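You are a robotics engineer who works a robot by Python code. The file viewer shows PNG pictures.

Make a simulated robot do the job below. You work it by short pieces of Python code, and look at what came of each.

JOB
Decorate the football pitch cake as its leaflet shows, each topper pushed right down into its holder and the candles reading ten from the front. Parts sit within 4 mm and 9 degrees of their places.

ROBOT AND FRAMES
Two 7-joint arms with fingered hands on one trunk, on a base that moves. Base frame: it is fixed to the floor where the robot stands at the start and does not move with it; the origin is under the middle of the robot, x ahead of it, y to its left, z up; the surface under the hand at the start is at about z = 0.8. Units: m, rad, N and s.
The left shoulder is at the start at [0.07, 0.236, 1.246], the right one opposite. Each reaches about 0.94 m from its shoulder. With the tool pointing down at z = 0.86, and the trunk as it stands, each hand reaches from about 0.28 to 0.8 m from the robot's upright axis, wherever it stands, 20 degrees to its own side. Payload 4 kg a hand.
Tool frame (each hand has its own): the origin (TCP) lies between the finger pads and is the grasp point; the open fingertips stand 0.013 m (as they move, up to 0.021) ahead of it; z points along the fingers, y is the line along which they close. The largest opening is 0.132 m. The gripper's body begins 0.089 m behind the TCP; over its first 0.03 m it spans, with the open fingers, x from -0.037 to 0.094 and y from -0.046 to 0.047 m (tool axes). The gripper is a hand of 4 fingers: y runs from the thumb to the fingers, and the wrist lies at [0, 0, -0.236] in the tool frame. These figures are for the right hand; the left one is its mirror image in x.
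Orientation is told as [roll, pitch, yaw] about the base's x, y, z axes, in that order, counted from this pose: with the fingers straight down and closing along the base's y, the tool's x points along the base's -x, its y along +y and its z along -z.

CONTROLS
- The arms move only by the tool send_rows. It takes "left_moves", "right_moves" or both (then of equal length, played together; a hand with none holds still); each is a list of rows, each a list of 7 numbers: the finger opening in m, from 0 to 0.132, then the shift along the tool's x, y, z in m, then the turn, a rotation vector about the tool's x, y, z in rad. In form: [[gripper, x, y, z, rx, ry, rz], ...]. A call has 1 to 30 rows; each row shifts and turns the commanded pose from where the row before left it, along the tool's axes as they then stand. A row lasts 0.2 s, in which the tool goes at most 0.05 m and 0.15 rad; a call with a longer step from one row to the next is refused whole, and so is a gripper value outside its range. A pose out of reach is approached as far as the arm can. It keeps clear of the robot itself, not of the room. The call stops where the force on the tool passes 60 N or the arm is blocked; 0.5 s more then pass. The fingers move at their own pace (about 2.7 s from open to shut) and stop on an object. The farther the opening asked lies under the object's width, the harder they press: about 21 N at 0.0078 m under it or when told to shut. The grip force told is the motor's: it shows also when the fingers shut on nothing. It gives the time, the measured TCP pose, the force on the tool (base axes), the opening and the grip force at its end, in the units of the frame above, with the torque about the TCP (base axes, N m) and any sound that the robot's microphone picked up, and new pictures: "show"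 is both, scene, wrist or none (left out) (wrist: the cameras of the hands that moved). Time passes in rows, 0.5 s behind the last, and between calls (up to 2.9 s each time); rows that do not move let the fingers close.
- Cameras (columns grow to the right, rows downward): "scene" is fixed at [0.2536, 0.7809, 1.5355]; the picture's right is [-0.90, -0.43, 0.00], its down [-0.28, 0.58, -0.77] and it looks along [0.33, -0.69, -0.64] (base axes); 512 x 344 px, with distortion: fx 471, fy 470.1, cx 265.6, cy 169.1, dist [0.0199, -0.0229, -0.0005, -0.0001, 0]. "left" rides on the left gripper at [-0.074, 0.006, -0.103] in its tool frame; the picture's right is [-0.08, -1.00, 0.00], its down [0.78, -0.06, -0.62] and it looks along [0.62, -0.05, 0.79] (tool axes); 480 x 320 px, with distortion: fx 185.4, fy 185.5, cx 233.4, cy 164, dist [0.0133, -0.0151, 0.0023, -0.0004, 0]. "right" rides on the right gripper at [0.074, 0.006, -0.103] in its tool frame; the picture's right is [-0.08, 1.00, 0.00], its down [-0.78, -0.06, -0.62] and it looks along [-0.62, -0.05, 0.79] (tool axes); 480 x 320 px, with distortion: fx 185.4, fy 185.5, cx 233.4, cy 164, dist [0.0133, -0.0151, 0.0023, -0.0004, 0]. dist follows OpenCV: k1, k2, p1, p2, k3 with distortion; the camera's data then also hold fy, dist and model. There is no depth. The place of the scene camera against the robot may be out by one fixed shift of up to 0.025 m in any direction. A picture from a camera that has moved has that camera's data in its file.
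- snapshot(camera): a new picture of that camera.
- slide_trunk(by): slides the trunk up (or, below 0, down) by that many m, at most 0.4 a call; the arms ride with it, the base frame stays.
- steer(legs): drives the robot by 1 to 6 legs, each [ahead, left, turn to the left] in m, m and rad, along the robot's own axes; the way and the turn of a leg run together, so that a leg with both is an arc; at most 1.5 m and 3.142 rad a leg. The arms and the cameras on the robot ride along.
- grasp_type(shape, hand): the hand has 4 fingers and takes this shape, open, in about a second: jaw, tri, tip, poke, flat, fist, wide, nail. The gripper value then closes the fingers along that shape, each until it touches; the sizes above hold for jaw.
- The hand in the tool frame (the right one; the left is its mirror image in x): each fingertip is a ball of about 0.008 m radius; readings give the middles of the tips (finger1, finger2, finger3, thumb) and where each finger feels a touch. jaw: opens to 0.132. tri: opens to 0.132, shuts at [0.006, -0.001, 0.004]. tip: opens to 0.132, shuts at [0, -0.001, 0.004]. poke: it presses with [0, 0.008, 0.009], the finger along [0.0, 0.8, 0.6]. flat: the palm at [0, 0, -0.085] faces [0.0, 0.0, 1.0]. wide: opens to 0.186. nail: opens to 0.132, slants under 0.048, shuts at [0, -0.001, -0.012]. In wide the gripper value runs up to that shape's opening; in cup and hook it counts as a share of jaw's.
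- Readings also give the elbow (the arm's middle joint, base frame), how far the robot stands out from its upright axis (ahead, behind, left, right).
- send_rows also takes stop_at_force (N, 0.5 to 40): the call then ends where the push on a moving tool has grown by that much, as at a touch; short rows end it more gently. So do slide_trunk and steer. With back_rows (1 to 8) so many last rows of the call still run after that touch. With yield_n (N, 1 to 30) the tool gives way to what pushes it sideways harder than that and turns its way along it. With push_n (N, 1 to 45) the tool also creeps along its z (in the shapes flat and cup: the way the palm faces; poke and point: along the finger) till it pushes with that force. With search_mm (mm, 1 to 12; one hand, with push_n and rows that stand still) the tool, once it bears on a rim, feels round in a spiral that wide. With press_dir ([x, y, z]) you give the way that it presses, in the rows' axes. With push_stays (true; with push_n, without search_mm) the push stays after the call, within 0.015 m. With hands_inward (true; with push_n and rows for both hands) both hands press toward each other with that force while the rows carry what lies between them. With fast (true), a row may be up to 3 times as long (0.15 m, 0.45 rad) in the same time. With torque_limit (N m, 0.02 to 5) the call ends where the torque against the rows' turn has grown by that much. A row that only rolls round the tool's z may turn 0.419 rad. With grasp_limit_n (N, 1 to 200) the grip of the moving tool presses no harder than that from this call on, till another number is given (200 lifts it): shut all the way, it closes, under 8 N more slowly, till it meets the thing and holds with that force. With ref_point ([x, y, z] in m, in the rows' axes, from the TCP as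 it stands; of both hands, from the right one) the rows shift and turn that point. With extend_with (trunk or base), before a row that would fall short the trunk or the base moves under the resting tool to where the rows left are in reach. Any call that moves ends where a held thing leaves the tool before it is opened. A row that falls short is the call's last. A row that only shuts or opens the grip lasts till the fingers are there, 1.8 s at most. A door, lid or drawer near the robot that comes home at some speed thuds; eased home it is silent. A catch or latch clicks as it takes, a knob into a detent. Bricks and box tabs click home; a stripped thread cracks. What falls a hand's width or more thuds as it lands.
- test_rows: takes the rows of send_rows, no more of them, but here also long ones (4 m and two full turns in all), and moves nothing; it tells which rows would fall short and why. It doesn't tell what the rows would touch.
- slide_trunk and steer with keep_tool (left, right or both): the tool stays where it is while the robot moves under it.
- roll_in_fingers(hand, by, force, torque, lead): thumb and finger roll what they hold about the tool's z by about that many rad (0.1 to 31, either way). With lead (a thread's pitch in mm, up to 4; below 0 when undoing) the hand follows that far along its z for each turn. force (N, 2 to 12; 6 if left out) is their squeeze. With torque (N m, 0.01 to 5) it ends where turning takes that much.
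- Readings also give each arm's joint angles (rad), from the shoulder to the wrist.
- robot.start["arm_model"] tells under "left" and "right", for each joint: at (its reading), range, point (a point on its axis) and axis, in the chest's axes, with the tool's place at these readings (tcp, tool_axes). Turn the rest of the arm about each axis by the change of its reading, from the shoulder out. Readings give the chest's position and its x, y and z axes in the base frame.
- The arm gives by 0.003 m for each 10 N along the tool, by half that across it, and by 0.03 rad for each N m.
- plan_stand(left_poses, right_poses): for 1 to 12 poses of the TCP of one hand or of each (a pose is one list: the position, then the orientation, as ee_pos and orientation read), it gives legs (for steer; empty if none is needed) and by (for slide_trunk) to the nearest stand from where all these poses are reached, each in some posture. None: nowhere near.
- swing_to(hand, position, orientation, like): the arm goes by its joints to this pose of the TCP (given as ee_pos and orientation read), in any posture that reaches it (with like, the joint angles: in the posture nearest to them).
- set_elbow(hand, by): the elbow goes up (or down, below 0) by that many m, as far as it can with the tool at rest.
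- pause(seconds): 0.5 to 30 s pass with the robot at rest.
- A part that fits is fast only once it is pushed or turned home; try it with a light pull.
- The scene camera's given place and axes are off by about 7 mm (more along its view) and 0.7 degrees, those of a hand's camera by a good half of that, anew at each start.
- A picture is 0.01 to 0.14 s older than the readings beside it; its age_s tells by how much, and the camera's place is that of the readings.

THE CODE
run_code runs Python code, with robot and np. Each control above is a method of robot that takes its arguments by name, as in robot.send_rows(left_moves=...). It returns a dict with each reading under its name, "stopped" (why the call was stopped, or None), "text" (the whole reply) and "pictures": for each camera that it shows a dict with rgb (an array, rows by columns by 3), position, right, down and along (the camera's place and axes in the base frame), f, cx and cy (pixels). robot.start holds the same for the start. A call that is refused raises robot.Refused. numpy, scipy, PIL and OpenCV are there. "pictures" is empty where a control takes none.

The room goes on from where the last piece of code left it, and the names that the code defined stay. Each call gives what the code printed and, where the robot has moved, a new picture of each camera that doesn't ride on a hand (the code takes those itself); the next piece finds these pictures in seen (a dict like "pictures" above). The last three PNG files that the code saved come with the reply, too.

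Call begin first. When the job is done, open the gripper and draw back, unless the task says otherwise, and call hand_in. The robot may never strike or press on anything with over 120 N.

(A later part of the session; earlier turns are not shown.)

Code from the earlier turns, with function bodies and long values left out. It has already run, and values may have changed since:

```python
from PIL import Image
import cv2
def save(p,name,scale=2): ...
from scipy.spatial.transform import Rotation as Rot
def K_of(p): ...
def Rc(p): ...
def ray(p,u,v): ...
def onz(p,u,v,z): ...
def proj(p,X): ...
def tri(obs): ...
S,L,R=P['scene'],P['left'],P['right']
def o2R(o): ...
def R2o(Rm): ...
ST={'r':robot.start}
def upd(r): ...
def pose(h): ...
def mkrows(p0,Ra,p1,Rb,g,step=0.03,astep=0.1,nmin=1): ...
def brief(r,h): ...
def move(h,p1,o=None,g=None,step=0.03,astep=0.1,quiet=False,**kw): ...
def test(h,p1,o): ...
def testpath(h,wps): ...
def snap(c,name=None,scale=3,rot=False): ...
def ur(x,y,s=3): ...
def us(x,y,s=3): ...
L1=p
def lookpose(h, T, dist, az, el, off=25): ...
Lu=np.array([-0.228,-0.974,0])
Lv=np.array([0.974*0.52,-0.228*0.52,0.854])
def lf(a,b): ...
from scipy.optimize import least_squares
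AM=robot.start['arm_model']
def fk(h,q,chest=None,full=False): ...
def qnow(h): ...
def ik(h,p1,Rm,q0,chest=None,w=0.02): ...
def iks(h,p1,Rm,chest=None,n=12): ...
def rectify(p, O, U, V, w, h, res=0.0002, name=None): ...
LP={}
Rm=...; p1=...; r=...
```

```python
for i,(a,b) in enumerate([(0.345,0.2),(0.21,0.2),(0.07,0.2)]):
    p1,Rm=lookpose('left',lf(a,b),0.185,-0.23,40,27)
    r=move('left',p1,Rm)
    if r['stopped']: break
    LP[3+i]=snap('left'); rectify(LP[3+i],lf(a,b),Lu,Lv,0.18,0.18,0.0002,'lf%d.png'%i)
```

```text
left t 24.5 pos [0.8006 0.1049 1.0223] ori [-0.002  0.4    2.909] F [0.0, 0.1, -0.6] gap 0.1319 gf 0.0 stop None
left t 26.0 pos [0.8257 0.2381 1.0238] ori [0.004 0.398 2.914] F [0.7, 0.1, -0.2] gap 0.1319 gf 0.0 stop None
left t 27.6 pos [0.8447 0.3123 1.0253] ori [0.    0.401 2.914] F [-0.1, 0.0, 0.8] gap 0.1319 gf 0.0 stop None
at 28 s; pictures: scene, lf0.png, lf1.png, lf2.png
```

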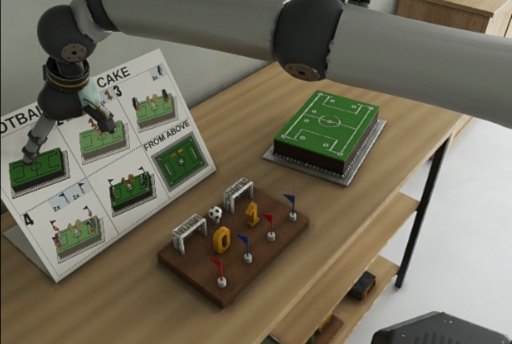

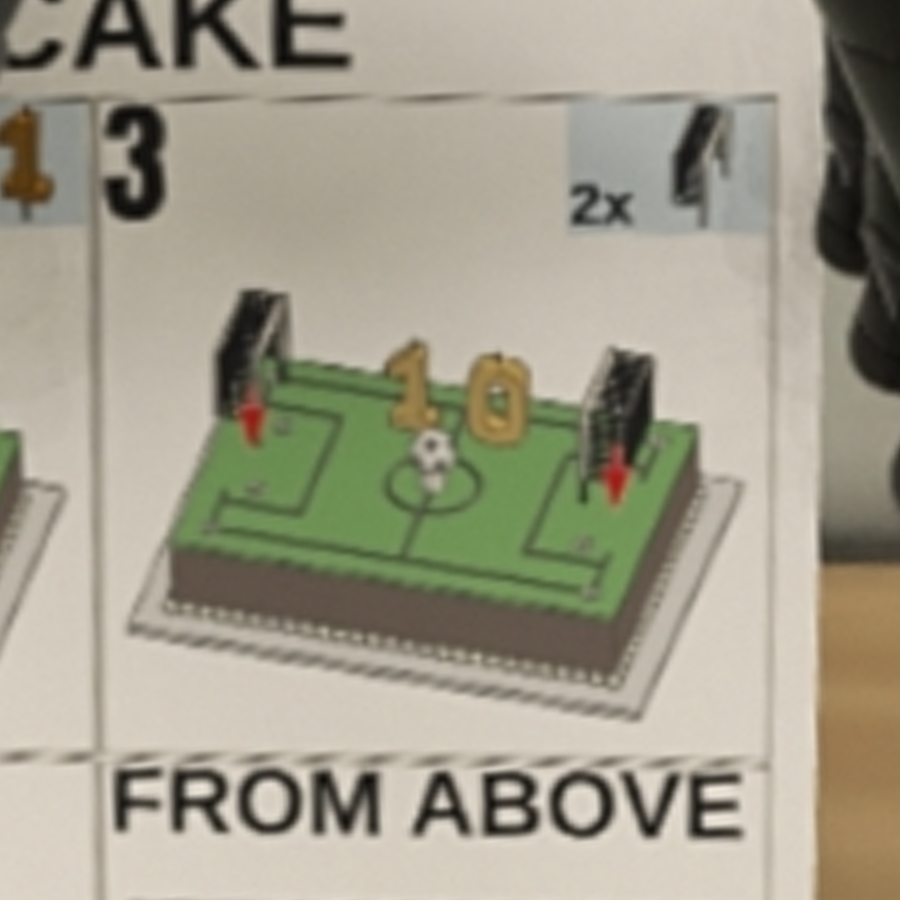

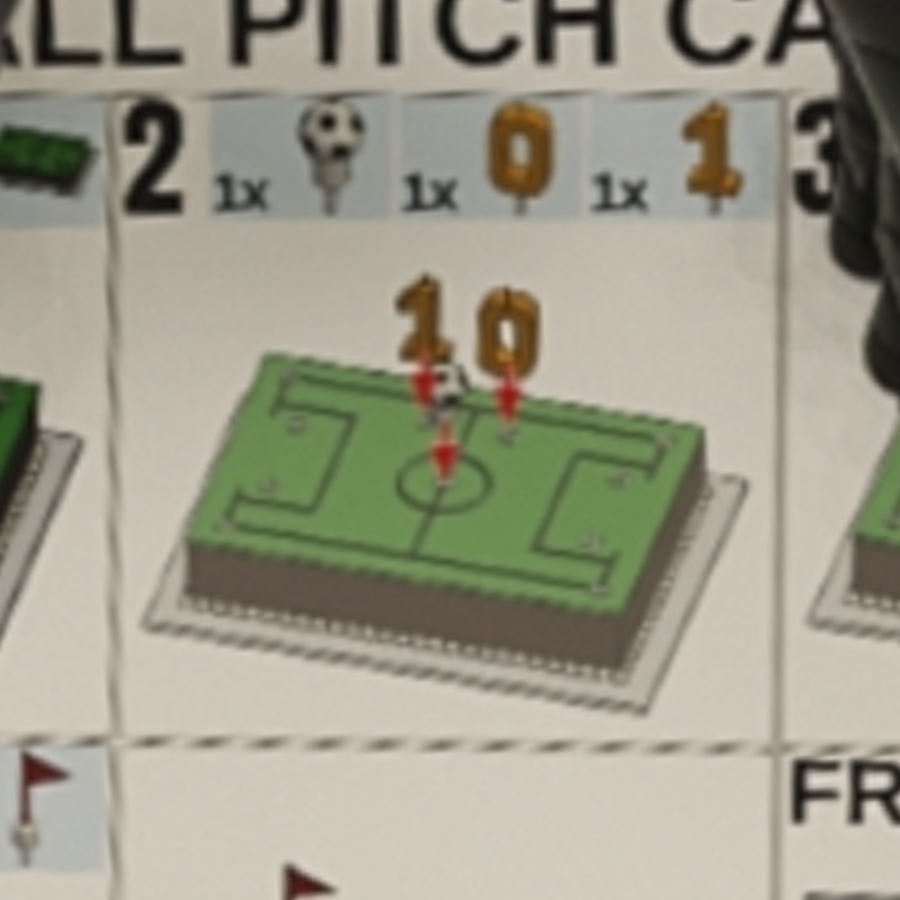

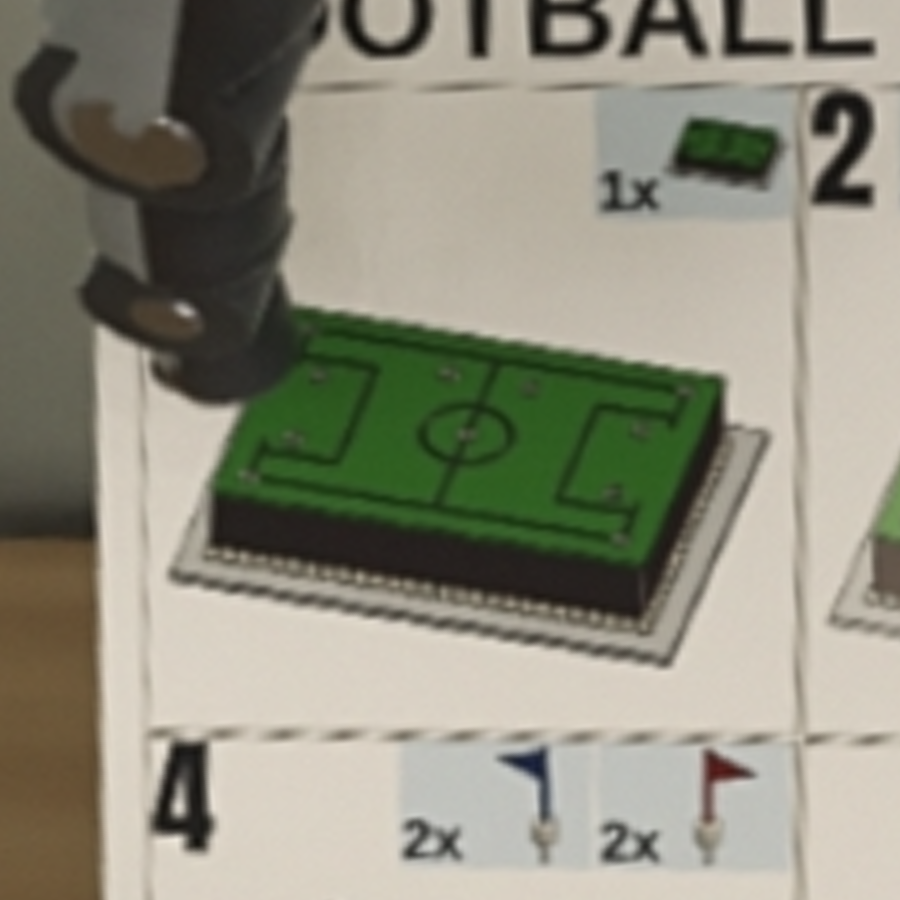

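```python
print(r['text'][-600:])
TP=[]
r=move('left',[0.7,0.27,1.05],[0,0.4,2.9])
p1,Rm=lookpose('left',[0.575,0.24,0.84],0.24,-0.28,55,22); print(p1,R2o(Rm)); print(test('left',p1,Rm)[:200])
r=move('left',p1,Rm)
TP.append(snap('left','left.png',3,True))
```

```text
_gap: 0.1317
right_grip_force: 0.0
right_shape: jaw
right_fingertips: [[0.0233, 0.0735, 0.005], [-0.0001, 0.0742, 0.0049], [-0.0233, 0.0747, 0.0055], [0.0, -0.0749, 0.0029]]
right_joint angles: [2.203, 0.504, -1.803, 1.925, -1.461, 0.541, 1.386]
right_elbow: [0.3303, -0.3769, 1.4275]
left joints allow a turn about the tool's z of: [3.491, -2.618]
trunk travel left (down, up): [-0.725, 0.215]
robot x, y, heading: [0.0024, -0.0003, -0.003]
stands out: [0.877, 0.288, 0.398, 0.446]
chest position: [0.0055, 0.0003, 1.246]
chest axes: [[1.0, 0.0, -0.0044], [0.0, 1.0, -0.0003], [0.0044, 0.0003, 1.0]]
left t 30.0 pos [0.6984 0.2695 1.048 ] ori [0.001 0.405 2.901] F [0.0, 0.6, 0.6] gap 0.1319 gf 0.1 stop None
[0.5359 0.2575 0.9529] [0.     0.2269 2.8616]
every row is in reach
left fingertips at the last pose, as now bent (base frame): [[0.495, 0.192, 0.943], [0.517, 0.186, 0.948], [0.538, 0.18, 0.954], [0.558, 0.33, 0.949]]
left t 32.0 pos [0.5366 0.2572 0.9549] ori [0.002 0.226 2.865] F [-0.2, -0.4, 0.0] gap 0.1319 gf 0.1 stop None
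at 32 s; pictures: scene, left.png
```

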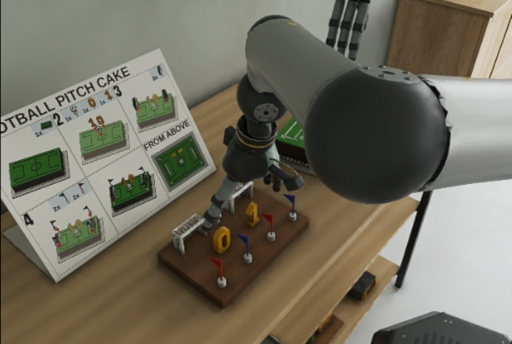

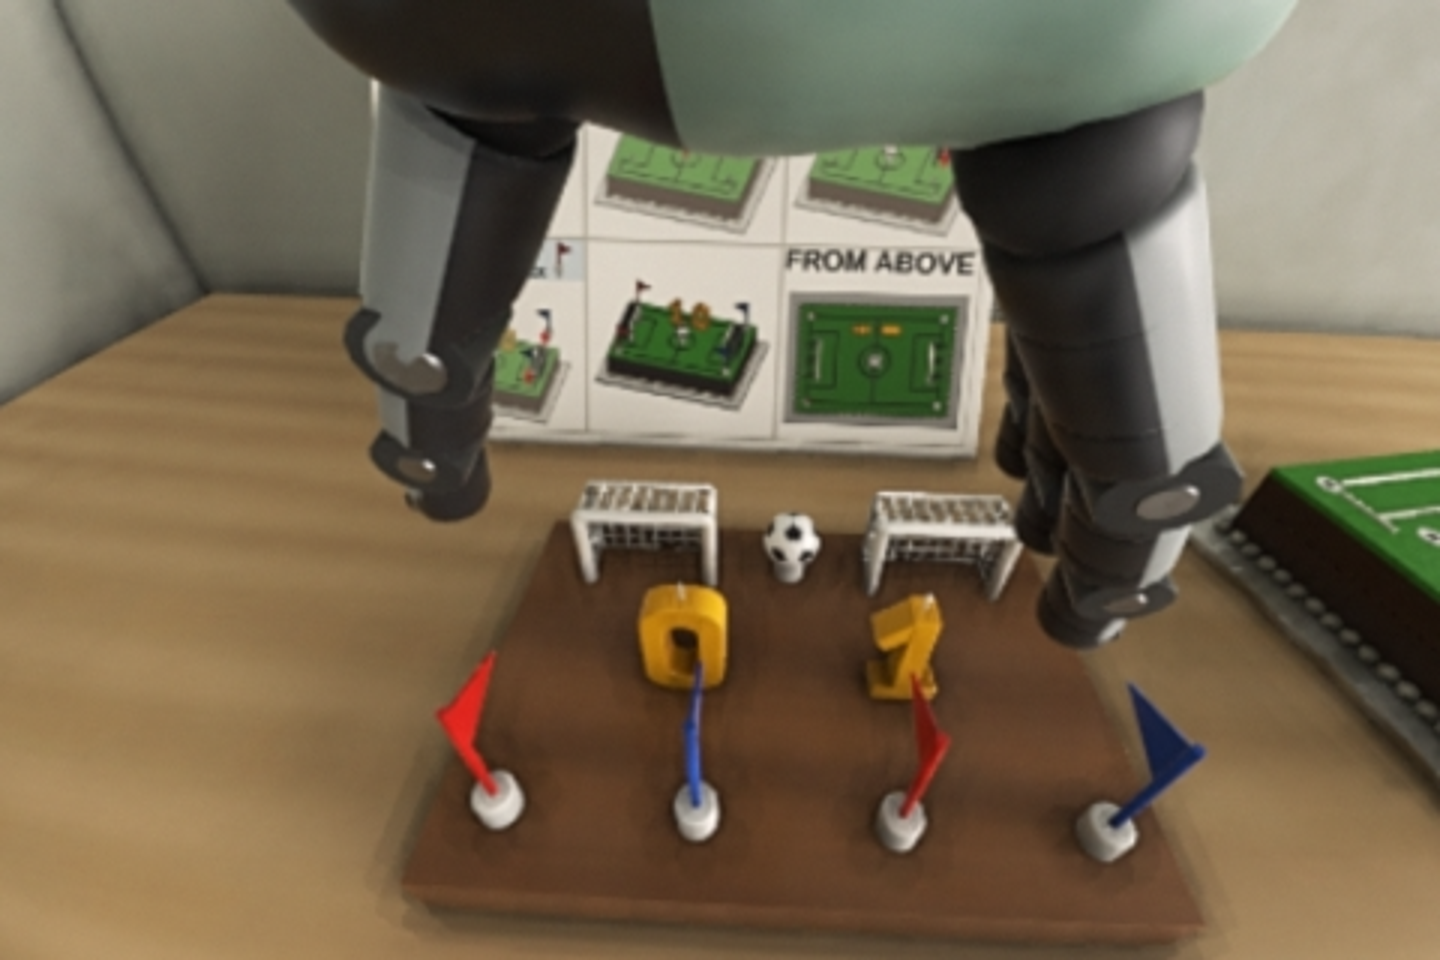

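```python
T0=TP[0]
for n,(x,y),(sx,sy) in [('fr2',(1110,827),(None,None)),]:
    pass
print('flags',[tri([(T0,*ur(*a)),(L1,*ur(*b)),(R,*us(*c,2))]) for a,b,c in [((495,793),(679,690),(925,172)),((696,803),(791,698),(870,158)),((904,815),(907,708),(808,142)),((1113,826),(1025,717),(743,127))]])
print('ball',tri([(T0,*ur(792,541)),(L1,*ur(844,535)),(R,*us(772,262,2))]))
for x,y in [(590,580),(712,586),(873,593),(995,598),(685,682),(900,695),(405,885),(1200,928),(560,522)]: print(onz(T0,*ur(x,y),0.818))
ta=-0.29; ca=-0.057
PL=[[0.535,0.345,0.83,ta],[0.477,0.14,0.83,ta],[0.66,0.29,0.85,ta+1.57],[0.66,0.29,0.95,ta-1.57],[0.44,-0.29,0.865,ca+1.57],[0.58,-0.3,0.865,ca+1.57],[0.59,-0.08,0.865,ca-1.57],[0.45,-0.07,0.98,ca-1.57],[0.44,-0.29,0.98,ca+1.57]]
print(robot.plan_stand(left_poses=[[x,y,z,0,0,a+np.pi] for x,y,z,a in PL])['text'])
for bx,by,hd,tz in [(-0.03,-0.13,-0.227,0),(-0.03,-0.13,-0.4,0),(-0.03,-0.17,-0.4,0),(-0.03,-0.13,-0.4,0.08),(-0.03,-0.17,-0.5,0.08),(0,-0.05,-0.5,0.08),(0,-0.0,-0.6,0.08)]:
    ch=(np.array([bx,by,1.246+tz]),Rot.from_euler('z',hd).as_matrix()); o=[]
    for x,y,z,a in PL:
        q,e,mg,el=ik('left',np.array([x,y,z]),o2R([0,0,a+np.pi]),np.array([2.0,0.7,-2.0,1.5,-1.2,0.3,0.5+a]),ch)
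        o.append('%.0f/%.2f/%.2f'%(e*1000,mg,q[3]))
    print(bx,by,hd,tz,o)
```

```text
flags [(array([0.5314, 0.3405, 0.8295]), [array([ 0.2, -1.8]), array([-0.1,  0.2]), array([-0. ,  0.6])]), (array([0.5156, 0.2735, 0.829 ]), [array([-0.3, -1.5]), array([0.1, 0.1]), array([-0.1,  0.6])]), (array([0.4985, 0.205 , 0.8277]), [array([-0.6, -1.9]), array([ 0. , -0.1]), array([-0.2,  1. ])]), (array([0.4816, 0.1371, 0.828 ]), [array([-0.9, -1.5]), array([-0. , -0.4]), array([-0.3,  1.2])])]
ball (array([0.6181, 0.2121, 0.8397]), [array([ 0.1, -0.5]), array([-0. ,  0.8]), array([ 0.1, -0.5])])
[0.6312 0.3107 0.818 ]
[0.6164 0.2518 0.818 ]
[0.5976 0.1747 0.818 ]
[0.5836 0.1168 0.818 ]
[0.5681 0.2713 0.818 ]
[0.5455 0.1839 0.818 ]
[0.5146 0.3689 0.818 ]
[0.4532 0.1231 0.818 ]
[0.6756 0.327  0.818 ]
legs: [[-0.075, -0.075, 0.0], [0.0, 0.0, -1.047]]
by: -0.1
-0.03 -0.13 -0.227 0 ['0/0.21/1.38', '0/0.24/1.92', '0/0.24/0.82', '0/0.15/0.93', '6/0.00/1.34', '0/0.18/0.65', '0/0.33/1.41', '0/0.31/2.08', '12/0.00/1.36']
-0.03 -0.13 -0.4 0 ['0/0.61/1.55', '0/0.18/2.03', '0/0.20/1.00', '0/0.04/1.07', '15/0.00/1.50', '0/0.17/1.04', '0/0.30/1.60', '0/0.23/2.23', '21/0.00/1.50']
-0.03 -0.17 -0.4 0 ['0/0.62/1.44', '0/0.21/1.99', '0/0.20/0.86', '0/0.03/0.93', '16/0.00/1.64', '0/0.13/1.21', '0/0.28/1.64', '0/0.17/2.27', '22/0.00/1.65']
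-0.03 -0.13 -0.4 0.08 ['0/0.46/1.35', '0/0.37/1.88', '0/0.33/0.85', '0/0.17/1.03', '5/0.00/1.42', '0/0.19/0.84', '0/0.34/1.47', '0/0.26/2.17', '18/0.00/1.51']
-0.03 -0.17 -0.5 0.08 ['0/0.74/1.32', '0/0.57/1.91', '0/0.35/0.78', '0/0.12/0.94', '10/0.00/1.65', '0/0.20/1.20', '0/0.32/1.60', '0/0.15/2.29', '22/0.00/1.75']
0 -0.05 -0.5 0.08 ['0/0.71/1.71', '0/0.37/2.06', '0/0.33/1.29', '0/0.10/1.42', '12/0.00/1.27', '0/0.15/0.74', '0/0.34/1.57', '0/0.29/2.22', '25/0.00/1.30']
0 -0.0 -0.6 0.08 ['0/0.69/1.83', '0/0.37/2.11', '0/0.35/1.42', '0/0.08/1.54', '13/0.00/1.15', '0/0.14/0.56', '0/0.34/1.56', '0/0.30/2.20', '26/0.00/1.15']
at 32 s; pictures: scene
```

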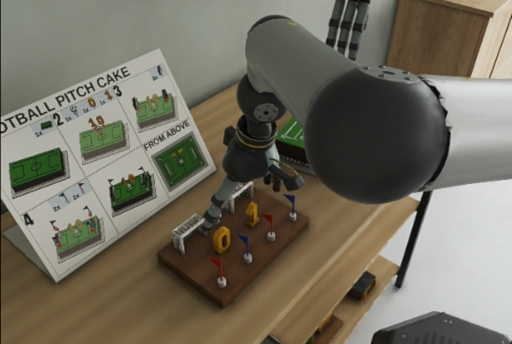

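```python
r=move('left',[0.5,0.27,1.03],[0,0,2.86])
r=upd(robot.slide_trunk(by=0.06)); print(r['stopped'])
r=upd(robot.steer(legs=[[-0.05,-0.14,0],[0,0,-0.33]])); print(r['text'])
```

```text
left t 33.2 pos [0.5004 0.2699 1.029 ] ori [ 0.001 -0.002  2.856] F [-0.3, -0.1, -0.4] gap 0.1319 gf 0.0 stop None
None
clock: 37.1
left_ee_pos: [0.5126, -0.0492, 1.088]
left_orientation: [-0.001, -0.003, 2.517]
left_ft_force: [-0.6, -0.5, -0.4]
left_wrist_torque: [0.0, 0.0, -0.02]
left_finger_gap: 0.1319
left_grip_force: 0.0
left_shape: jaw
left_fingertips: [[-0.0227, 0.0745, 0.0053], [0.0003, 0.0733, 0.0053], [0.0229, 0.0738, 0.0054], [-0.0001, -0.0761, 0.0042]]
left_joint angles: [2.236, 0.78, -2.178, 1.93, -1.309, 0.387, 0.771]
left_elbow: [0.3773, 0.2006, 1.455]
right_ee_pos: [0.3564, -0.4066, 1.1734]
right_orientation: [-0.001, 0.002, -0.336]
right_ft_force: [-0.3, 0.2, 0.5]
right_wrist_torque: [-0.04, 0.01, 0.0]
right_finger_gap: 0.1317
right_grip_force: 0.0
right_shape: jaw
right_fingertips: [[0.0233, 0.0735, 0.005], [-0.0001, 0.0742, 0.0049], [-0.0233, 0.0747, 0.0055], [0.0, -0.0749, 0.0029]]
right_joint angles: [2.201, 0.504, -1.805, 1.922, -1.463, 0.539, 1.382]
right_elbow: [0.1414, -0.604, 1.4864]
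trunk travel left (down, up): [-0.785, 0.155]
robot x, y, heading: [-0.0523, -0.1389, -0.335]
stands out: [0.555, 0.288, 0.545, 0.445]
chest position: [-0.0444, -0.1408, 1.3055]
chest axes: [[0.9442, -0.3294, -0.0035], [0.3294, 0.9442, -0.001], [0.0036, -0.0002, 1.0]]
at 37 s; pictures: scene
```

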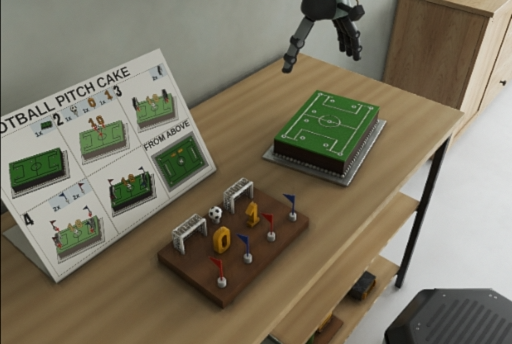

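```python
S0=snap('scene')
def extra(r):
    ks=('clock','left_','right_','trunk travel','robot x','stands out','chest ','left joints','right joints')
    return [l for l in r['text'].split('\n') if not l.startswith(ks)]
def brief(r,h):
    print(h,'t',r['clock'],'pos',np.round(r[h+'_ee_pos'],4),'ori',np.round(r[h+'_orientation'],3),'F',r[h+'_ft_force'],'gap',r[h+'_finger_gap'],'gf',r[h+'_grip_force'],'stop',r['stopped'],extra(r))
def movea(p1,a,g=None,h='left',**kw):
    # tool down, camera azimuth a; turns the short way unless via is needed
    return move(h,p1,[0,0,a+(np.pi if h=='left' else 0)],g,**kw)
def aznow(h='left'):
    Rm=pose(h)[1]; f=Rm[:,0]*(1 if h=='left' else -1); return np.arctan2(f[1],f[0])
move('right',[0.25,-0.62,1.13],[0,0,-0.34])
CV=[]
C0=np.array([0.512,-0.186,0.855])
for a,d,z in [(-0.06,0.0,0.98),(-0.06,0.0,0.93),(0.6,0.01,0.95),(1.2,0.01,0.97)]:
    r=movea([C0[0]-d*np.cos(a),C0[1]-d*np.sin(a),z],a); print(qnow('left'))
    CV.append(snap('left','cv%d.png'%(len(CV)%3),3,True))
```

```text
right t 39.9 pos [ 0.248  -0.6201  1.1295] ori [ 0.001  0.002 -0.336] F [-0.2, -0.3, -0.4] gap 0.1317 gf 0.1 stop None []
left t 41.6 pos [ 0.51   -0.1889  0.9833] ori [0.001 0.    3.085] F [0.4, 0.0, 0.4] gap 0.1319 gf 0.0 stop None []
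[ 1.883  0.443 -2.066  1.7   -1.178  0.232  1.51 ]
left t 42.6 pos [ 0.5126 -0.185   0.929 ] ori [0.001 0.002 3.083] F [0.1, 0.0, -1.1] gap 0.1319 gf 0.1 stop None []
[ 1.796  0.429 -2.121  1.66  -1.098  0.161  1.489]
left t 45.1 pos [ 0.5058 -0.1893  0.9479] ori [-0.005 -0.002 -2.549] F [-0.1, -1.0, 0.6] gap 0.1319 gf 0.1 stop None []
[ 1.773  0.454 -2.004  1.674 -1.213  0.148  2.135]
left t 46.9 pos [ 0.5083 -0.1954  0.9698] ori [ 0.004  0.002 -1.932] F [-0.1, -0.4, 0.1] gap 0.1319 gf 0.0 stop None []
[ 1.799  0.45  -1.965  1.674 -1.257  0.168  2.756]
at 47 s; pictures: scene, cv1.png, cv2.png, cv0.png
```

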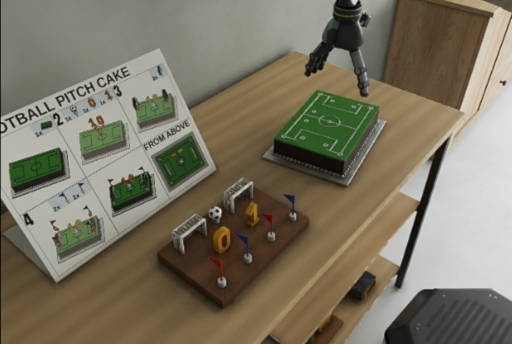

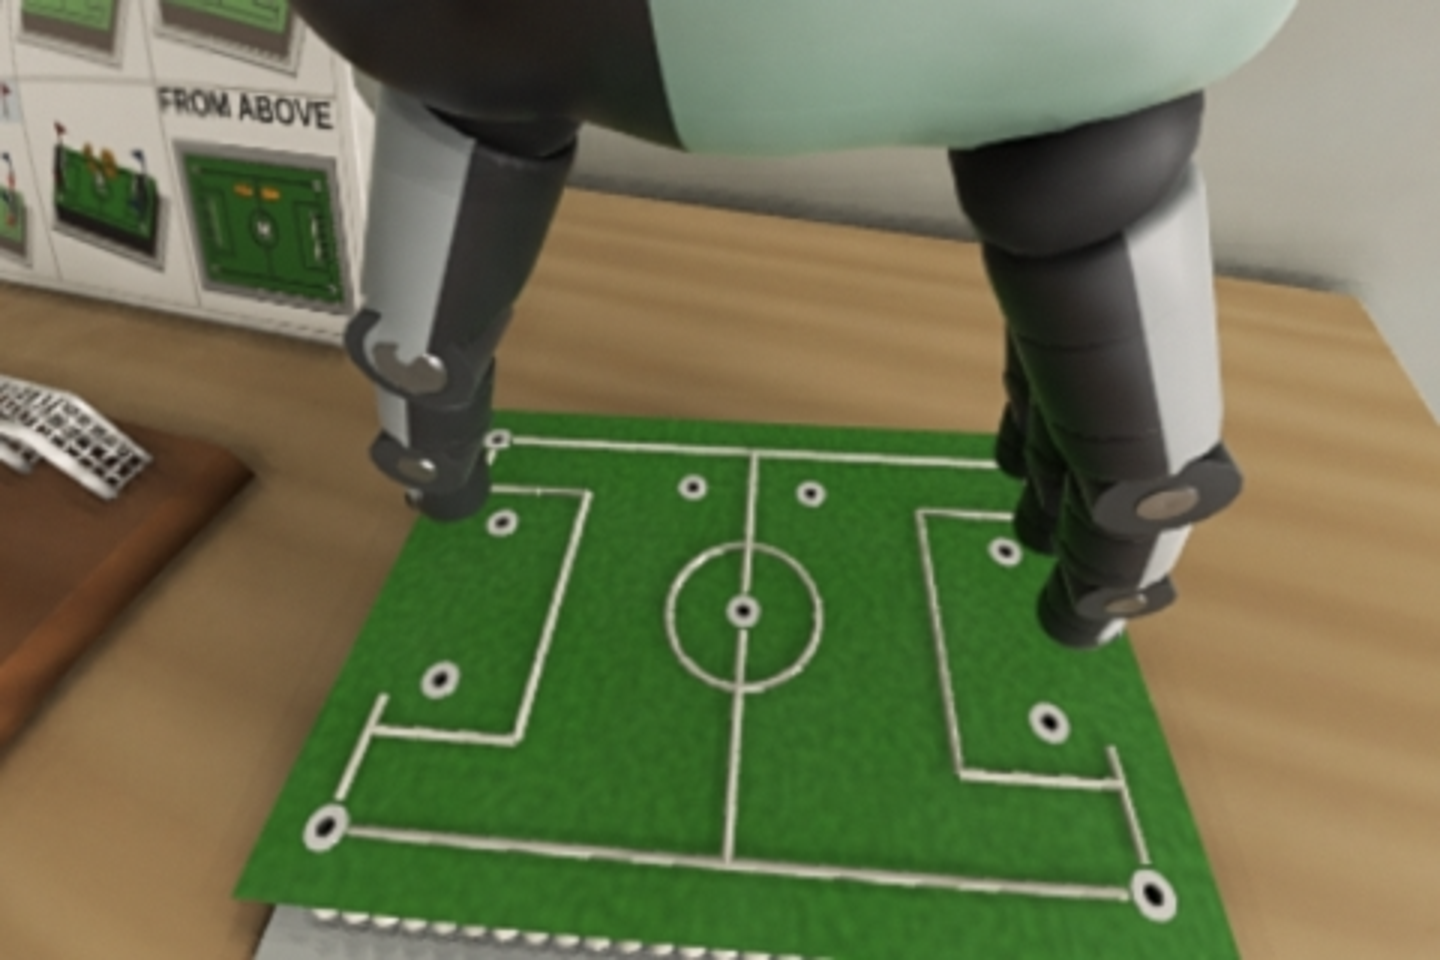

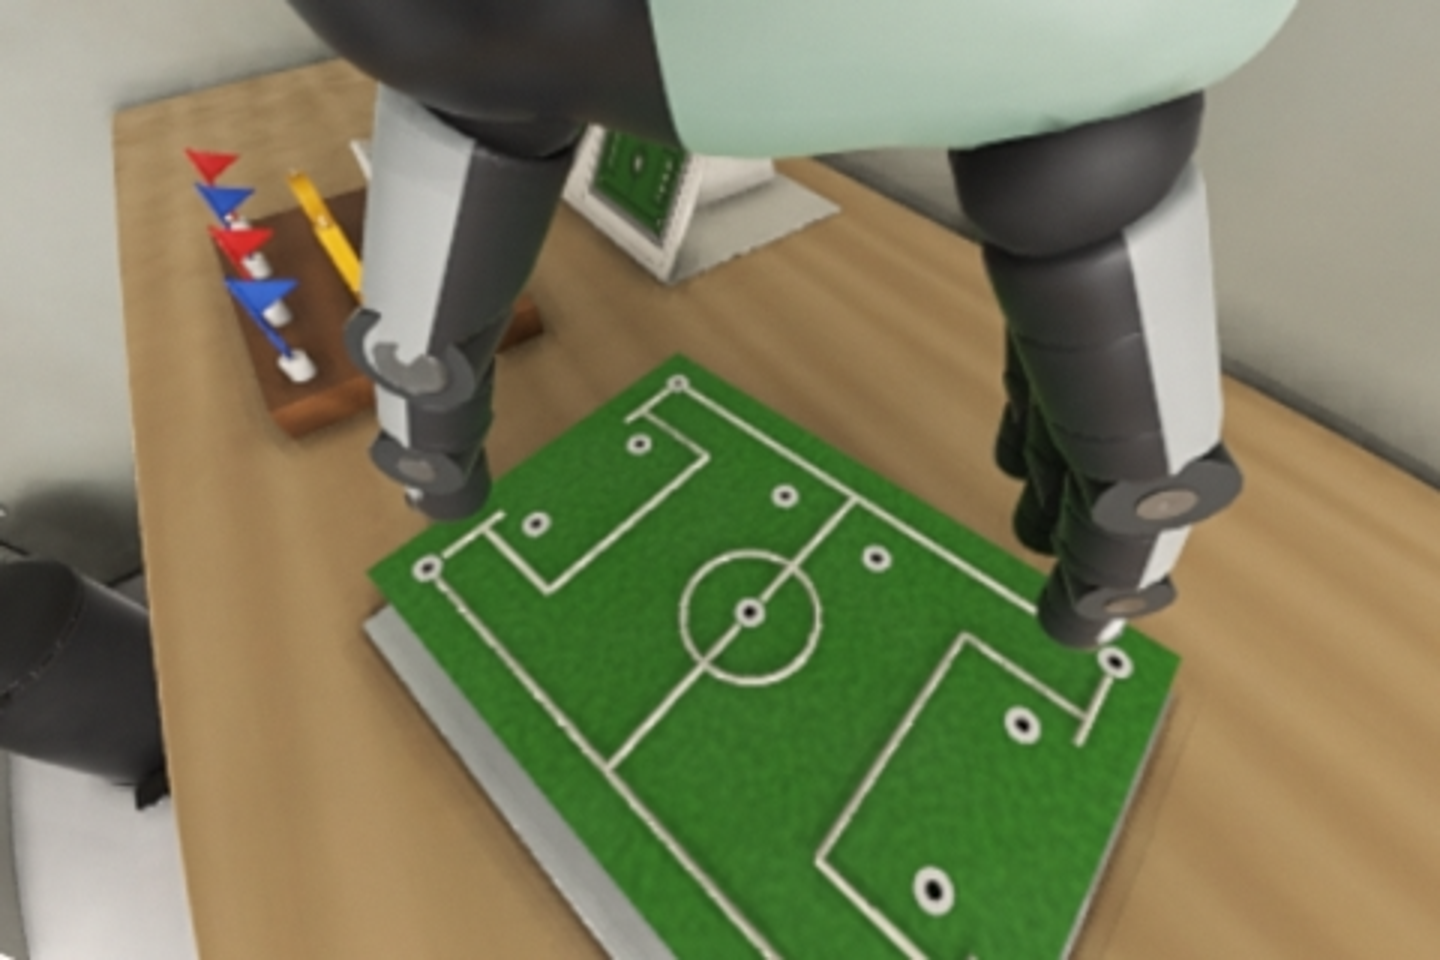

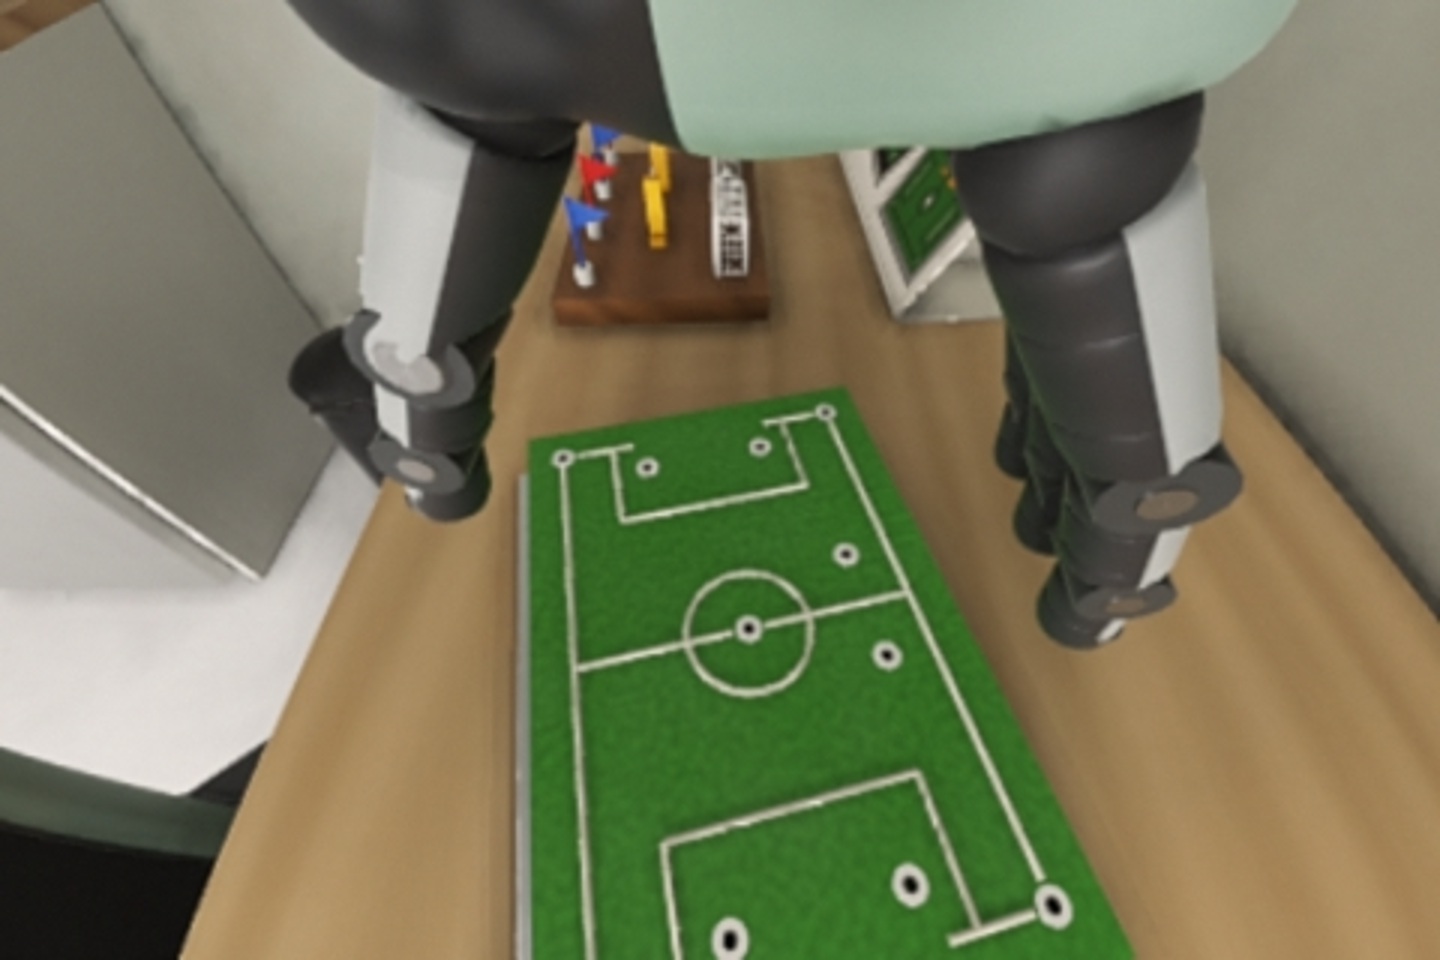

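```python
for a,d,z in [(0.3,0.0,0.95),(-0.8,0.01,0.95),(-1.63,0.03,0.95),(-2.4,0.01,0.96),(-3.2,0.0,0.95),(-4.0,0.01,0.95)]:
    r=movea([C0[0]-d*np.cos(a),C0[1]-d*np.sin(a),z],a,quiet=True)
    CV.append(snap('left'))
for a,el,off in [(-3.2,80,30),(-1.9,45,20),(-0.4,45,20),(-0.06,85,25)]:
    p1,Rm=lookpose('left',C0,0.24,a,el,off)
    t=test('left',p1,Rm)
    if not t.startswith('every'): print(t[:150]); movea([C0[0],C0[1],0.98],a,quiet=True); continue
    r=move('left',p1,Rm); CV.append(snap('left'))
HN=['ball','c1','c0','gLn','gLf','gRn','gRf','fLn','fLf','fRn','fRf']
HL=np.array([[0,0],[0.05,0.024],[0.05,-0.024],[-0.031,0.091],[0.031,0.091],[-0.031,-0.091],[0.031,-0.091],[-0.068,0.107],[0.068,0.107],[-0.068,-0.107],[0.068,-0.107]])
def rz(a): return Rot.from_euler('z',a).as_matrix()
H0=np.array([C0+rz(-0.057)@np.r_[h,0] for h in HL])
def detect_rings(p):
    g=p['rgb'].astype(np.float32); b=g[...,2]  # blue channel: ring is bright, grass and hole dark
    up=cv2.resize(b,None,fx=4,fy=4,interpolation=cv2.INTER_CUBIC)
    m=(up>110).astype(np.uint8)
    n,lab,st,ce=cv2.connectedComponentsWithStats(1-m,connectivity=4)
    out=[]
    for i in range(1,n):
        if 12<st[i,4]<900 and 0.45<st[i,2]/st[i,3]<2.2:
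            mk=cv2.dilate((lab==i).astype(np.uint8),np.ones((5,5),np.uint8))>0
            w=np.clip(130-up,0,None)*mk; ys,xs=np.nonzero(mk)
            out.append([((xs*w[ys,xs]).sum()/w.sum()+0.5)/4-0.5,((ys*w[ys,xs]).sum()/w.sum()+0.5)/4-0.5])
    return np.array(out)
OBS=[]
for k,p in enumerate(CV):
    d=detect_rings(p); uv=proj(p,H0); s=[]
    for j in range(11):
        e=np.linalg.norm(d-uv[j],axis=1); i=e.argmin()
        if e[i]<7: OBS.append((k,j,d[i])); s.append('%d:%.1f'%(j,e[i]))
    print(k,len(d),s)
```

```text
left t 62.2 pos [ 0.5199 -0.1931  0.9698] ori [-0.002 -0.348 -0.055] F [-0.9, 0.1, 0.4] gap 0.1319 gf 0.1 stop None []
left t 65.8 pos [ 0.5367 -0.1319  0.9629] ori [-0.001  0.438  1.237] F [0.7, 0.0, 0.3] gap 0.1319 gf 0.0 stop None []
left t 69.5 pos [ 0.4582 -0.1573  0.9633] ori [-0.007  0.436  2.737] F [-0.7, 0.1, 0.9] gap 0.1319 gf 0.0 stop None []
left t 71.8 pos [ 0.5262 -0.1802  0.9705] ori [ 0.004 -0.351  3.083] F [-0.2, -0.4, -0.7] gap 0.1319 gf 0.0 stop None []
0 48 ['0:0.9', '1:1.1', '2:1.0', '3:2.0', '4:1.9', '5:4.0', '6:2.3', '7:2.4', '8:1.0', '9:3.4', '10:2.5']
1 32 ['0:3.0', '1:2.5', '2:2.3', '3:5.0', '4:0.3', '6:2.6', '7:1.6', '8:1.9', '9:4.6']
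2 11 ['0:3.8', '1:2.6', '2:4.2', '3:4.4', '4:2.2', '6:2.5', '7:2.0', '8:2.5', '10:5.6']
3 48 ['0:3.2', '1:2.6', '2:3.9', '3:3.6', '4:1.5', '6:2.3', '7:1.3', '8:2.7', '10:6.2']
4 29 ['0:2.3', '1:2.0', '2:2.3', '3:3.5', '4:1.4', '5:6.3', '6:2.1', '7:0.6', '8:1.7']
5 26 ['0:1.0', '1:1.1', '2:1.3', '3:2.1', '4:3.9', '5:1.4', '6:2.3', '8:1.4', '10:0.1']
6 16 ['0:2.6', '1:2.3', '2:2.8', '3:5.3', '5:0.6', '6:2.7', '8:5.5', '9:2.4', '10:1.4']
7 14 ['0:3.8', '1:3.5', '2:4.3', '3:6.5', '5:1.5', '6:3.8', '7:6.6', '9:3.0', '10:2.3']
8 17 ['0:4.6', '1:5.0', '2:6.7', '3:6.3', '4:7.0', '5:3.6', '6:3.9', '9:3.0', '10:5.6']
9 41 ['0:4.3', '1:4.1', '2:6.1', '3:5.0', '4:3.5', '5:5.8', '6:3.4', '7:2.5', '9:3.6']
10 17 ['0:3.5', '1:3.8', '2:4.9', '3:5.2', '4:5.2', '5:3.9', '6:2.1', '8:6.4', '9:2.1', '10:4.9']
11 16 ['0:1.3', '1:1.1', '2:0.6', '3:2.2', '4:5.2', '7:6.0']
12 41 ['0:0.8', '1:1.3', '2:0.3', '3:1.7', '4:1.7', '5:2.3', '6:2.1', '7:2.0', '8:0.0', '9:2.3', '10:0.5']
13 50 ['0:1.4', '1:1.1', '2:2.3', '3:3.0', '4:2.8', '5:3.6', '6:0.5', '7:2.0', '8:2.0', '9:0.8']
at 72 s; pictures: scene
```

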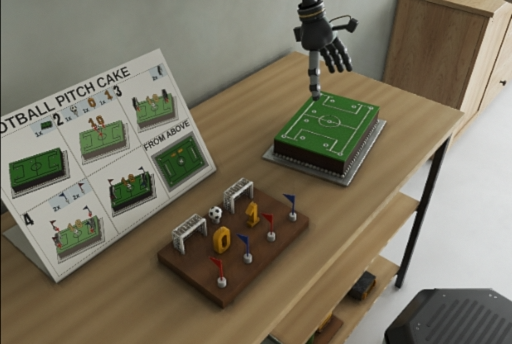

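```python
def corr(p,c):
    # apply a mount correction (in camera axes): c[:3] shift, c[3:6] rotation
    q=dict(p); Rm=Rc(p); q['position']=np.array(p['position'])+Rm@c[:3]
    Rn=Rm@Rot.from_rotvec(c[3:6]).as_matrix(); q['right'],q['down'],q['along']=Rn[:,0],Rn[:,1],Rn[:,2]
    return q
def ba(views,obs,H0,perview=True):
    nv=len(views);nh=len(H0)
    def f(x):
        c=x[:6];H=x[6:6+3*nh].reshape(nh,3);dv=x[6+3*nh:].reshape(-1,6)
        res=[]
        for k,p in enumerate(views):
            o=[(j,uv) for kk,j,uv in obs if kk==k]
            if not o: continue
            q=corr(p,c+(dv[k] if perview else 0))
            res.append(((proj(q,H[[j for j,_ in o]])-np.array([u for _,u in o]))/0.15).ravel())
        res.append(c[:3]/0.004);res.append(c[3:]/0.008)
        if perview: res.append((dv[:,:3]/0.0004).ravel());res.append((dv[:,3:]/0.002).ravel())
        return np.concatenate(res)
    x0=np.r_[np.zeros(6),H0.ravel(),np.zeros(6*nv if perview else 0)]
    s=least_squares(f,x0,loss='soft_l1',x_scale=0.001)
    rr=f(s.x)[:2*len(obs)]*0.15
    return s.x[:6],s.x[6:6+3*nh].reshape(nh,3),s.x[6+3*nh:].reshape(-1,6),rr
c,H,dv,rr=ba(CV,OBS,H0,False); print(c,np.std(rr),np.abs(rr).max()); print(H)
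OBS=[]
for k,p in enumerate(CV):
    d=detect_rings(p); uv=proj(corr(p,c),H)
    for j in range(11):
        e=np.linalg.norm(d-uv[j],axis=1); i=e.argmin()
        if e[i]<2: OBS.append((k,j,d[i]))
c,H,dv,rr=ba(CV,OBS,H,True); print(len(OBS),c,np.std(rr),np.abs(rr).max()); print(H); print(dv*1000)
CAL={'left':c,'right':np.zeros(6)}
ca=np.arctan2(*(H[[8,10]].mean(0)-H[[7,9]].mean(0))[[1,0]]); ca2=np.arctan2(*(H[[7,8]].mean(0)-H[[9,10]].mean(0))[[1,0]])-np.pi/2
print(ca,ca2); print((H-H[0])@rz(ca2)*1000)
```

```text
[ 0.004   0.     -0.0077 -0.0097 -0.0089  0.0135] 0.6867180109672378 1.9089669843032624
[[ 0.5131 -0.1839  0.8555]
 [ 0.5663 -0.1636  0.8556]
 [ 0.5632 -0.2112  0.8555]
 [ 0.4896 -0.0867  0.8562]
 [ 0.5494 -0.091   0.8563]
 [ 0.477  -0.2776  0.8544]
 [ 0.5366 -0.2812  0.8555]
 [ 0.4491 -0.0683  0.8561]
 [ 0.5914 -0.0776  0.8566]
 [ 0.4344 -0.2909  0.8545]
 [ 0.5767 -0.2995  0.856 ]]
128 [ 0.0015  0.001  -0.0064 -0.0052  0.0044  0.0021] 0.07197474422280015 0.3219415276097664
[[ 0.5132 -0.1839  0.8569]
 [ 0.5656 -0.163   0.8568]
 [ 0.5632 -0.2101  0.8569]
 [ 0.4884 -0.088   0.8569]
 [ 0.5475 -0.091   0.8569]
 [ 0.479  -0.2768  0.857 ]
 [ 0.538  -0.2798  0.8571]
 [ 0.4479 -0.0703  0.8569]
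 [ 0.5895 -0.0773  0.8568]
 [ 0.4371 -0.2903  0.8571]
 [ 0.5785 -0.2976  0.8571]]
[[-0.0729  0.1857  1.6999 -0.756   0.0144  0.5633]
 [ 0.5238 -0.7802 -0.1337  1.6378  0.9641  1.6527]
 [-0.3909 -0.6844 -0.0391  3.1986 -2.2068 -0.377 ]
 [-0.0249  0.2364 -0.2122 -0.3141 -0.4259  0.4326]
 [ 0.0133 -0.0945  0.8027  0.6266 -0.4705  0.2421]
 [ 0.0396  0.3486 -0.1839 -2.0242  1.5415 -2.0278]
 [ 0.209  -0.0109  0.1513 -1.852   1.8198 -1.0331]
 [ 0.1819 -0.0932 -0.5239  1.5173  4.8275 -2.7465]
 [ 0.3298  0.4004 -0.1173 -0.5721 -0.3674  1.4084]
 [-0.0253  0.5007 -0.1013 -2.2846  0.2228  0.1305]
 [-0.1027  0.0408  0.1178 -0.1384 -1.8816  1.9563]
 [-0.5119 -0.5422 -0.0506  2.6486 -1.0853 -0.7595]
 [ 0.2909  0.3355 -0.0745 -3.9653  0.9041  0.3997]
 [-1.2509 -0.4585  0.1452  1.3837 -1.246  -0.3951]]
-0.050611681120235605 -0.049749173942642555
[[   0.        0.        0.    ]
 [  51.2606   23.5636   -0.1286]
 [  51.196   -23.6615   -0.0707]
 [ -29.5032   94.5575   -0.0806]
 [  29.6338   94.5032   -0.0867]
 [ -29.5214  -94.4307    0.0638]
 [  29.4952  -94.5241    0.1128]
 [ -70.8503  110.2923   -0.0478]
 [  70.898   110.2658   -0.103 ]
 [ -70.7668 -110.0371    0.1684]
 [  70.8146 -110.2551    0.1377]]
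at 72 s; pictures: none, as the robot has not moved
```

```python
n0=len(CV)
for (dx,dy,z,a) in [(0,0.09,0.97,-0.05),(-0.08,0.09,0.97,-0.05),(-0.08,-0.09,0.97,-0.05),(0.02,-0.09,0.97,-0.05),(0.03,0,1.06,-0.05),(-0.05,0,0.905,-0.05),(0.0,0.09,0.905,-1.62),(0.07,0.1,0.97,-1.62),(-0.07,0.1,0.97,-1.62),(0,-0.04,0.92,-1.62),(0,0.0,1.05,-1.62)]:
    r=movea([C0[0]+dx,C0[1]+dy,z],a,quiet=True)
    if extra(r): print(extra(r))
    CV.append(snap('left'))
for k,p in enumerate(CV):
    if k<n0: continue
    d=detect_rings(p); uv=proj(corr(p,c),H);s=[]
    for j in range(11):
        e=np.linalg.norm(d-uv[j],axis=1); i=e.argmin()
        if e[i]<3: OBS.append((k,j,d[i])); s.append('%d:%.1f'%(j,e[i]))
    print(k,s)
def ba2(views,obs,x0=None):
    # rigid layout; per-view noise put at the TCP
    lay=np.array([[0,0],[52,24],[52,-24],[-30,96],[30,96],[-30,-96],[30,-96],[-72,112],[72,112],[-72,-112],[72,-112]])/1000.
    def Hof(x): return x[6:9]+(np.c_[lay,np.zeros(11)]*x[10])@rz(x[9]).T
    def f(x):
        c=x[:6];H=Hof(x);dv=x[11:].reshape(-1,6);res=[]
        for k,p in enumerate(views):
            o=[(j,uv) for kk,j,uv in obs if kk==k]
            if not o: continue
            q=corr(p,c); Rd=Rot.from_rotvec(dv[k,3:]).as_matrix()
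            q['position']=p['tcp']+dv[k,:3]+Rd@(q['position']-p['tcp'])
            for n in ['right','down','along']: q[n]=Rd@q[n]
            res.append(((proj(q,H[[j for j,_ in o]])-np.array([u for _,u in o]))/0.1).ravel())
        res+= [c[:3]/0.005,c[3:]/0.008,(dv[:,:3]/0.0006).ravel(),(dv[:,3:]/0.002).ravel()]
        return np.concatenate(res)
    s=least_squares(f,np.r_[CAL['left'],0.5132,-0.1839,0.8569,-0.05,0.984,np.zeros(6*len(views))],loss='soft_l1',f_scale=2,x_scale=0.001)
    cov=np.linalg.inv(s.jac.T@s.jac)
    print('rms',np.std(f(s.x)[:2*len(obs)])*0.1,'sd',np.sqrt(np.diag(cov))[:11]*1000)
    return s.x,Hof(s.x),lay
x,H,LAY=ba2(CV,OBS); print(x[:11]); print(x[11:].reshape(-1,6)*1000)
```

```text
14 ['0:1.2', '1:1.0', '2:1.0', '3:1.5', '4:1.3', '5:1.0', '7:1.7', '8:1.2', '9:0.9']
15 ['0:0.8', '1:0.8', '2:0.7', '3:0.9', '4:1.0', '7:1.4', '8:1.1', '9:0.8']
16 ['0:1.6', '1:1.3', '2:1.3', '3:1.4', '5:2.5', '6:2.1', '7:1.7', '10:2.1']
17 ['0:1.2', '1:0.8', '2:1.1', '3:1.0', '4:0.8', '5:1.5', '6:1.2', '7:1.3', '8:0.7', '10:1.2']
18 ['0:1.3', '1:1.3', '2:1.4', '3:1.5', '4:1.5', '5:1.5', '6:1.5', '7:1.7', '8:1.5', '10:1.5']
19 ['0:2.8', '1:1.9', '2:2.2', '4:1.9']
20 []
21 []
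22 []
23 []
24 []
rms 0.0745807501179808 sd [0.302  0.6008 0.9462 0.6369 1.5557 1.9388 0.179  0.176  0.9266 2.3919 2.9211]
[ 0.0019  0.0016 -0.0094 -0.0049  0.0031  0.0045  0.5131 -0.1841  0.8562 -0.0529  1.0013]
[[ 1.2722 -0.5048 -0.4448 -0.1282  0.0742 -0.8394]
 [-1.0789  0.3853 -0.668  -0.0174  0.5853 -1.5316]
 [-0.3179 -1.7305 -0.8004 -0.9716  0.4265 -0.3119]
 [ 0.1085 -0.2179  0.9224 -0.255  -0.0656 -0.7163]
 [ 0.3094 -0.2513 -0.6128 -0.9516  0.0022 -0.8447]
 [ 0.1609 -0.4479  0.6885 -0.7899 -0.7277  2.7989]
 [ 0.2829 -0.1005  0.0736 -2.0591  0.3274  1.9071]
 [ 0.8448 -0.1597  0.4642 -0.1818 -1.1246  5.4324]
 [-0.5499 -0.3888  0.552   0.5737  0.3062 -1.1764]
 [-0.3863  0.3605  0.8032  0.6886  1.4595  0.7431]
 [ 0.0527  0.2016  0.3577  0.4699  0.3447 -2.3898]
 [-0.7772  0.9865 -0.7565  0.2308 -0.1022 -0.0529]
 [-0.2224  0.2429  1.3239 -1.0504 -3.3673  0.1654]
 [-0.6786 -1.842   0.1517 -0.4422  0.8949 -0.0657]
 [-0.5284  0.0697 -0.7713 -0.7233  0.6061  0.6776]
 [ 0.1486  0.2192  0.2462 -0.7707  0.9678 -2.4884]
 [ 1.0898  1.0443 -1.085   0.9734 -0.1984 -0.0314]
 [-0.3072 -0.7747 -0.0069  0.6082  0.9751 -1.8105]
 [-0.2836  0.8668  0.4235  1.4256  0.7537  3.829 ]
 [ 2.5151  1.4688 -0.8884  0.1343  0.5634 -0.2985]
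 [ 0.      0.      0.      0.      0.      0.    ]
 [ 0.      0.      0.      0.      0.      0.    ]
 [ 0.      0.      0.      0.      0.      0.    ]
 [ 0.      0.      0.      0.      0.      0.    ]
 [ 0.      0.      0.      0.      0.      0.    ]]
at 90 s; pictures: scene
```

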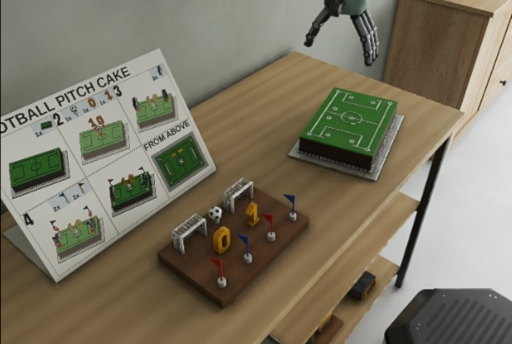

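```python
for k in range(18,25): print(k,CV[k]['tcp'],R2o(CV[k]['Rt']))
print(ST['r']['text'])
ims=[np.rot90(CV[k]['rgb'],2) for k in range(19,25)]
Image.fromarray(np.vstack([np.hstack(ims[:3]),np.hstack(ims[3:])])).save('m.png')
S1=snap('scene')
a=Image.fromarray(np.hstack([S0['rgb'][60:220,240:440],S1['rgb'][60:220,240:440]])); a.resize((1600,640),Image.BICUBIC).save('s.png')
```

```text
18 [ 0.5423 -0.1858  1.0581] [0.004 0.002 3.09 ]
19 [ 0.4615 -0.1863  0.9055] [0.    0.002 3.088]
20 [ 0.5094 -0.0966  0.905 ] [ 0.007 -0.002  1.525]
21 [ 0.5842 -0.0843  0.9698] [-0.001 -0.001  1.526]
22 [ 0.4412 -0.0871  0.9699] [ 0.    -0.001  1.52 ]
23 [ 0.5135 -0.2251  0.9187] [ 0.002 -0.001  1.518]
24 [ 0.5116 -0.1869  1.0517] [-0.006  0.002  1.526]
clock: 90.4
left_ee_pos: [0.5116, -0.1869, 1.0517]
left_orientation: [-0.006, 0.002, 1.526]
left_ft_force: [0.6, 0.7, 0.4]
left_wrist_torque: [0.03, -0.03, -0.01]
left_finger_gap: 0.1319
left_grip_force: 0.2
left_shape: jaw
left_fingertips: [[-0.0227, 0.0745, 0.0053], [0.0003, 0.0733, 0.0053], [0.0229, 0.0738, 0.0054], [-0.0001, -0.0761, 0.0042]]
left_joint angles: [2.011, 0.464, -2.021, 1.724, -1.265, 0.342, -0.054]
left_elbow: [0.417, 0.0839, 1.4291]
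right_ee_pos: [0.2477, -0.6196, 1.1302]
right_orientation: [0.001, 0.002, -0.336]
right_ft_force: [0.0, -0.1, -0.2]
right_wrist_torque: [-0.01, 0.04, 0.0]
right_finger_gap: 0.1317
right_grip_force: 0.0
right_shape: jaw
right_fingertips: [[0.0233, 0.0735, 0.005], [-0.0001, 0.0742, 0.0049], [-0.0233, 0.0747, 0.0055], [0.0, -0.0749, 0.0029]]
right_joint angles: [2.557, 1.023, -2.365, 2.079, -1.436, 0.445, 0.89]
right_elbow: [-0.0352, -0.6991, 1.4575]
left joints allow a turn about the tool's z of: [3.142, -3.142]
trunk travel left (down, up): [-0.785, 0.155]
robot x, y, heading: [-0.0523, -0.1389, -0.335]
stands out: [0.631, 0.288, 0.442, 0.604]
chest position: [-0.046, -0.1418, 1.3035]
chest axes: [[0.9443, -0.329, -0.0029], [0.329, 0.9443, 0.0008], [0.0025, -0.0017, 1.0]]
at 90 s; pictures: m.png, s.png
```

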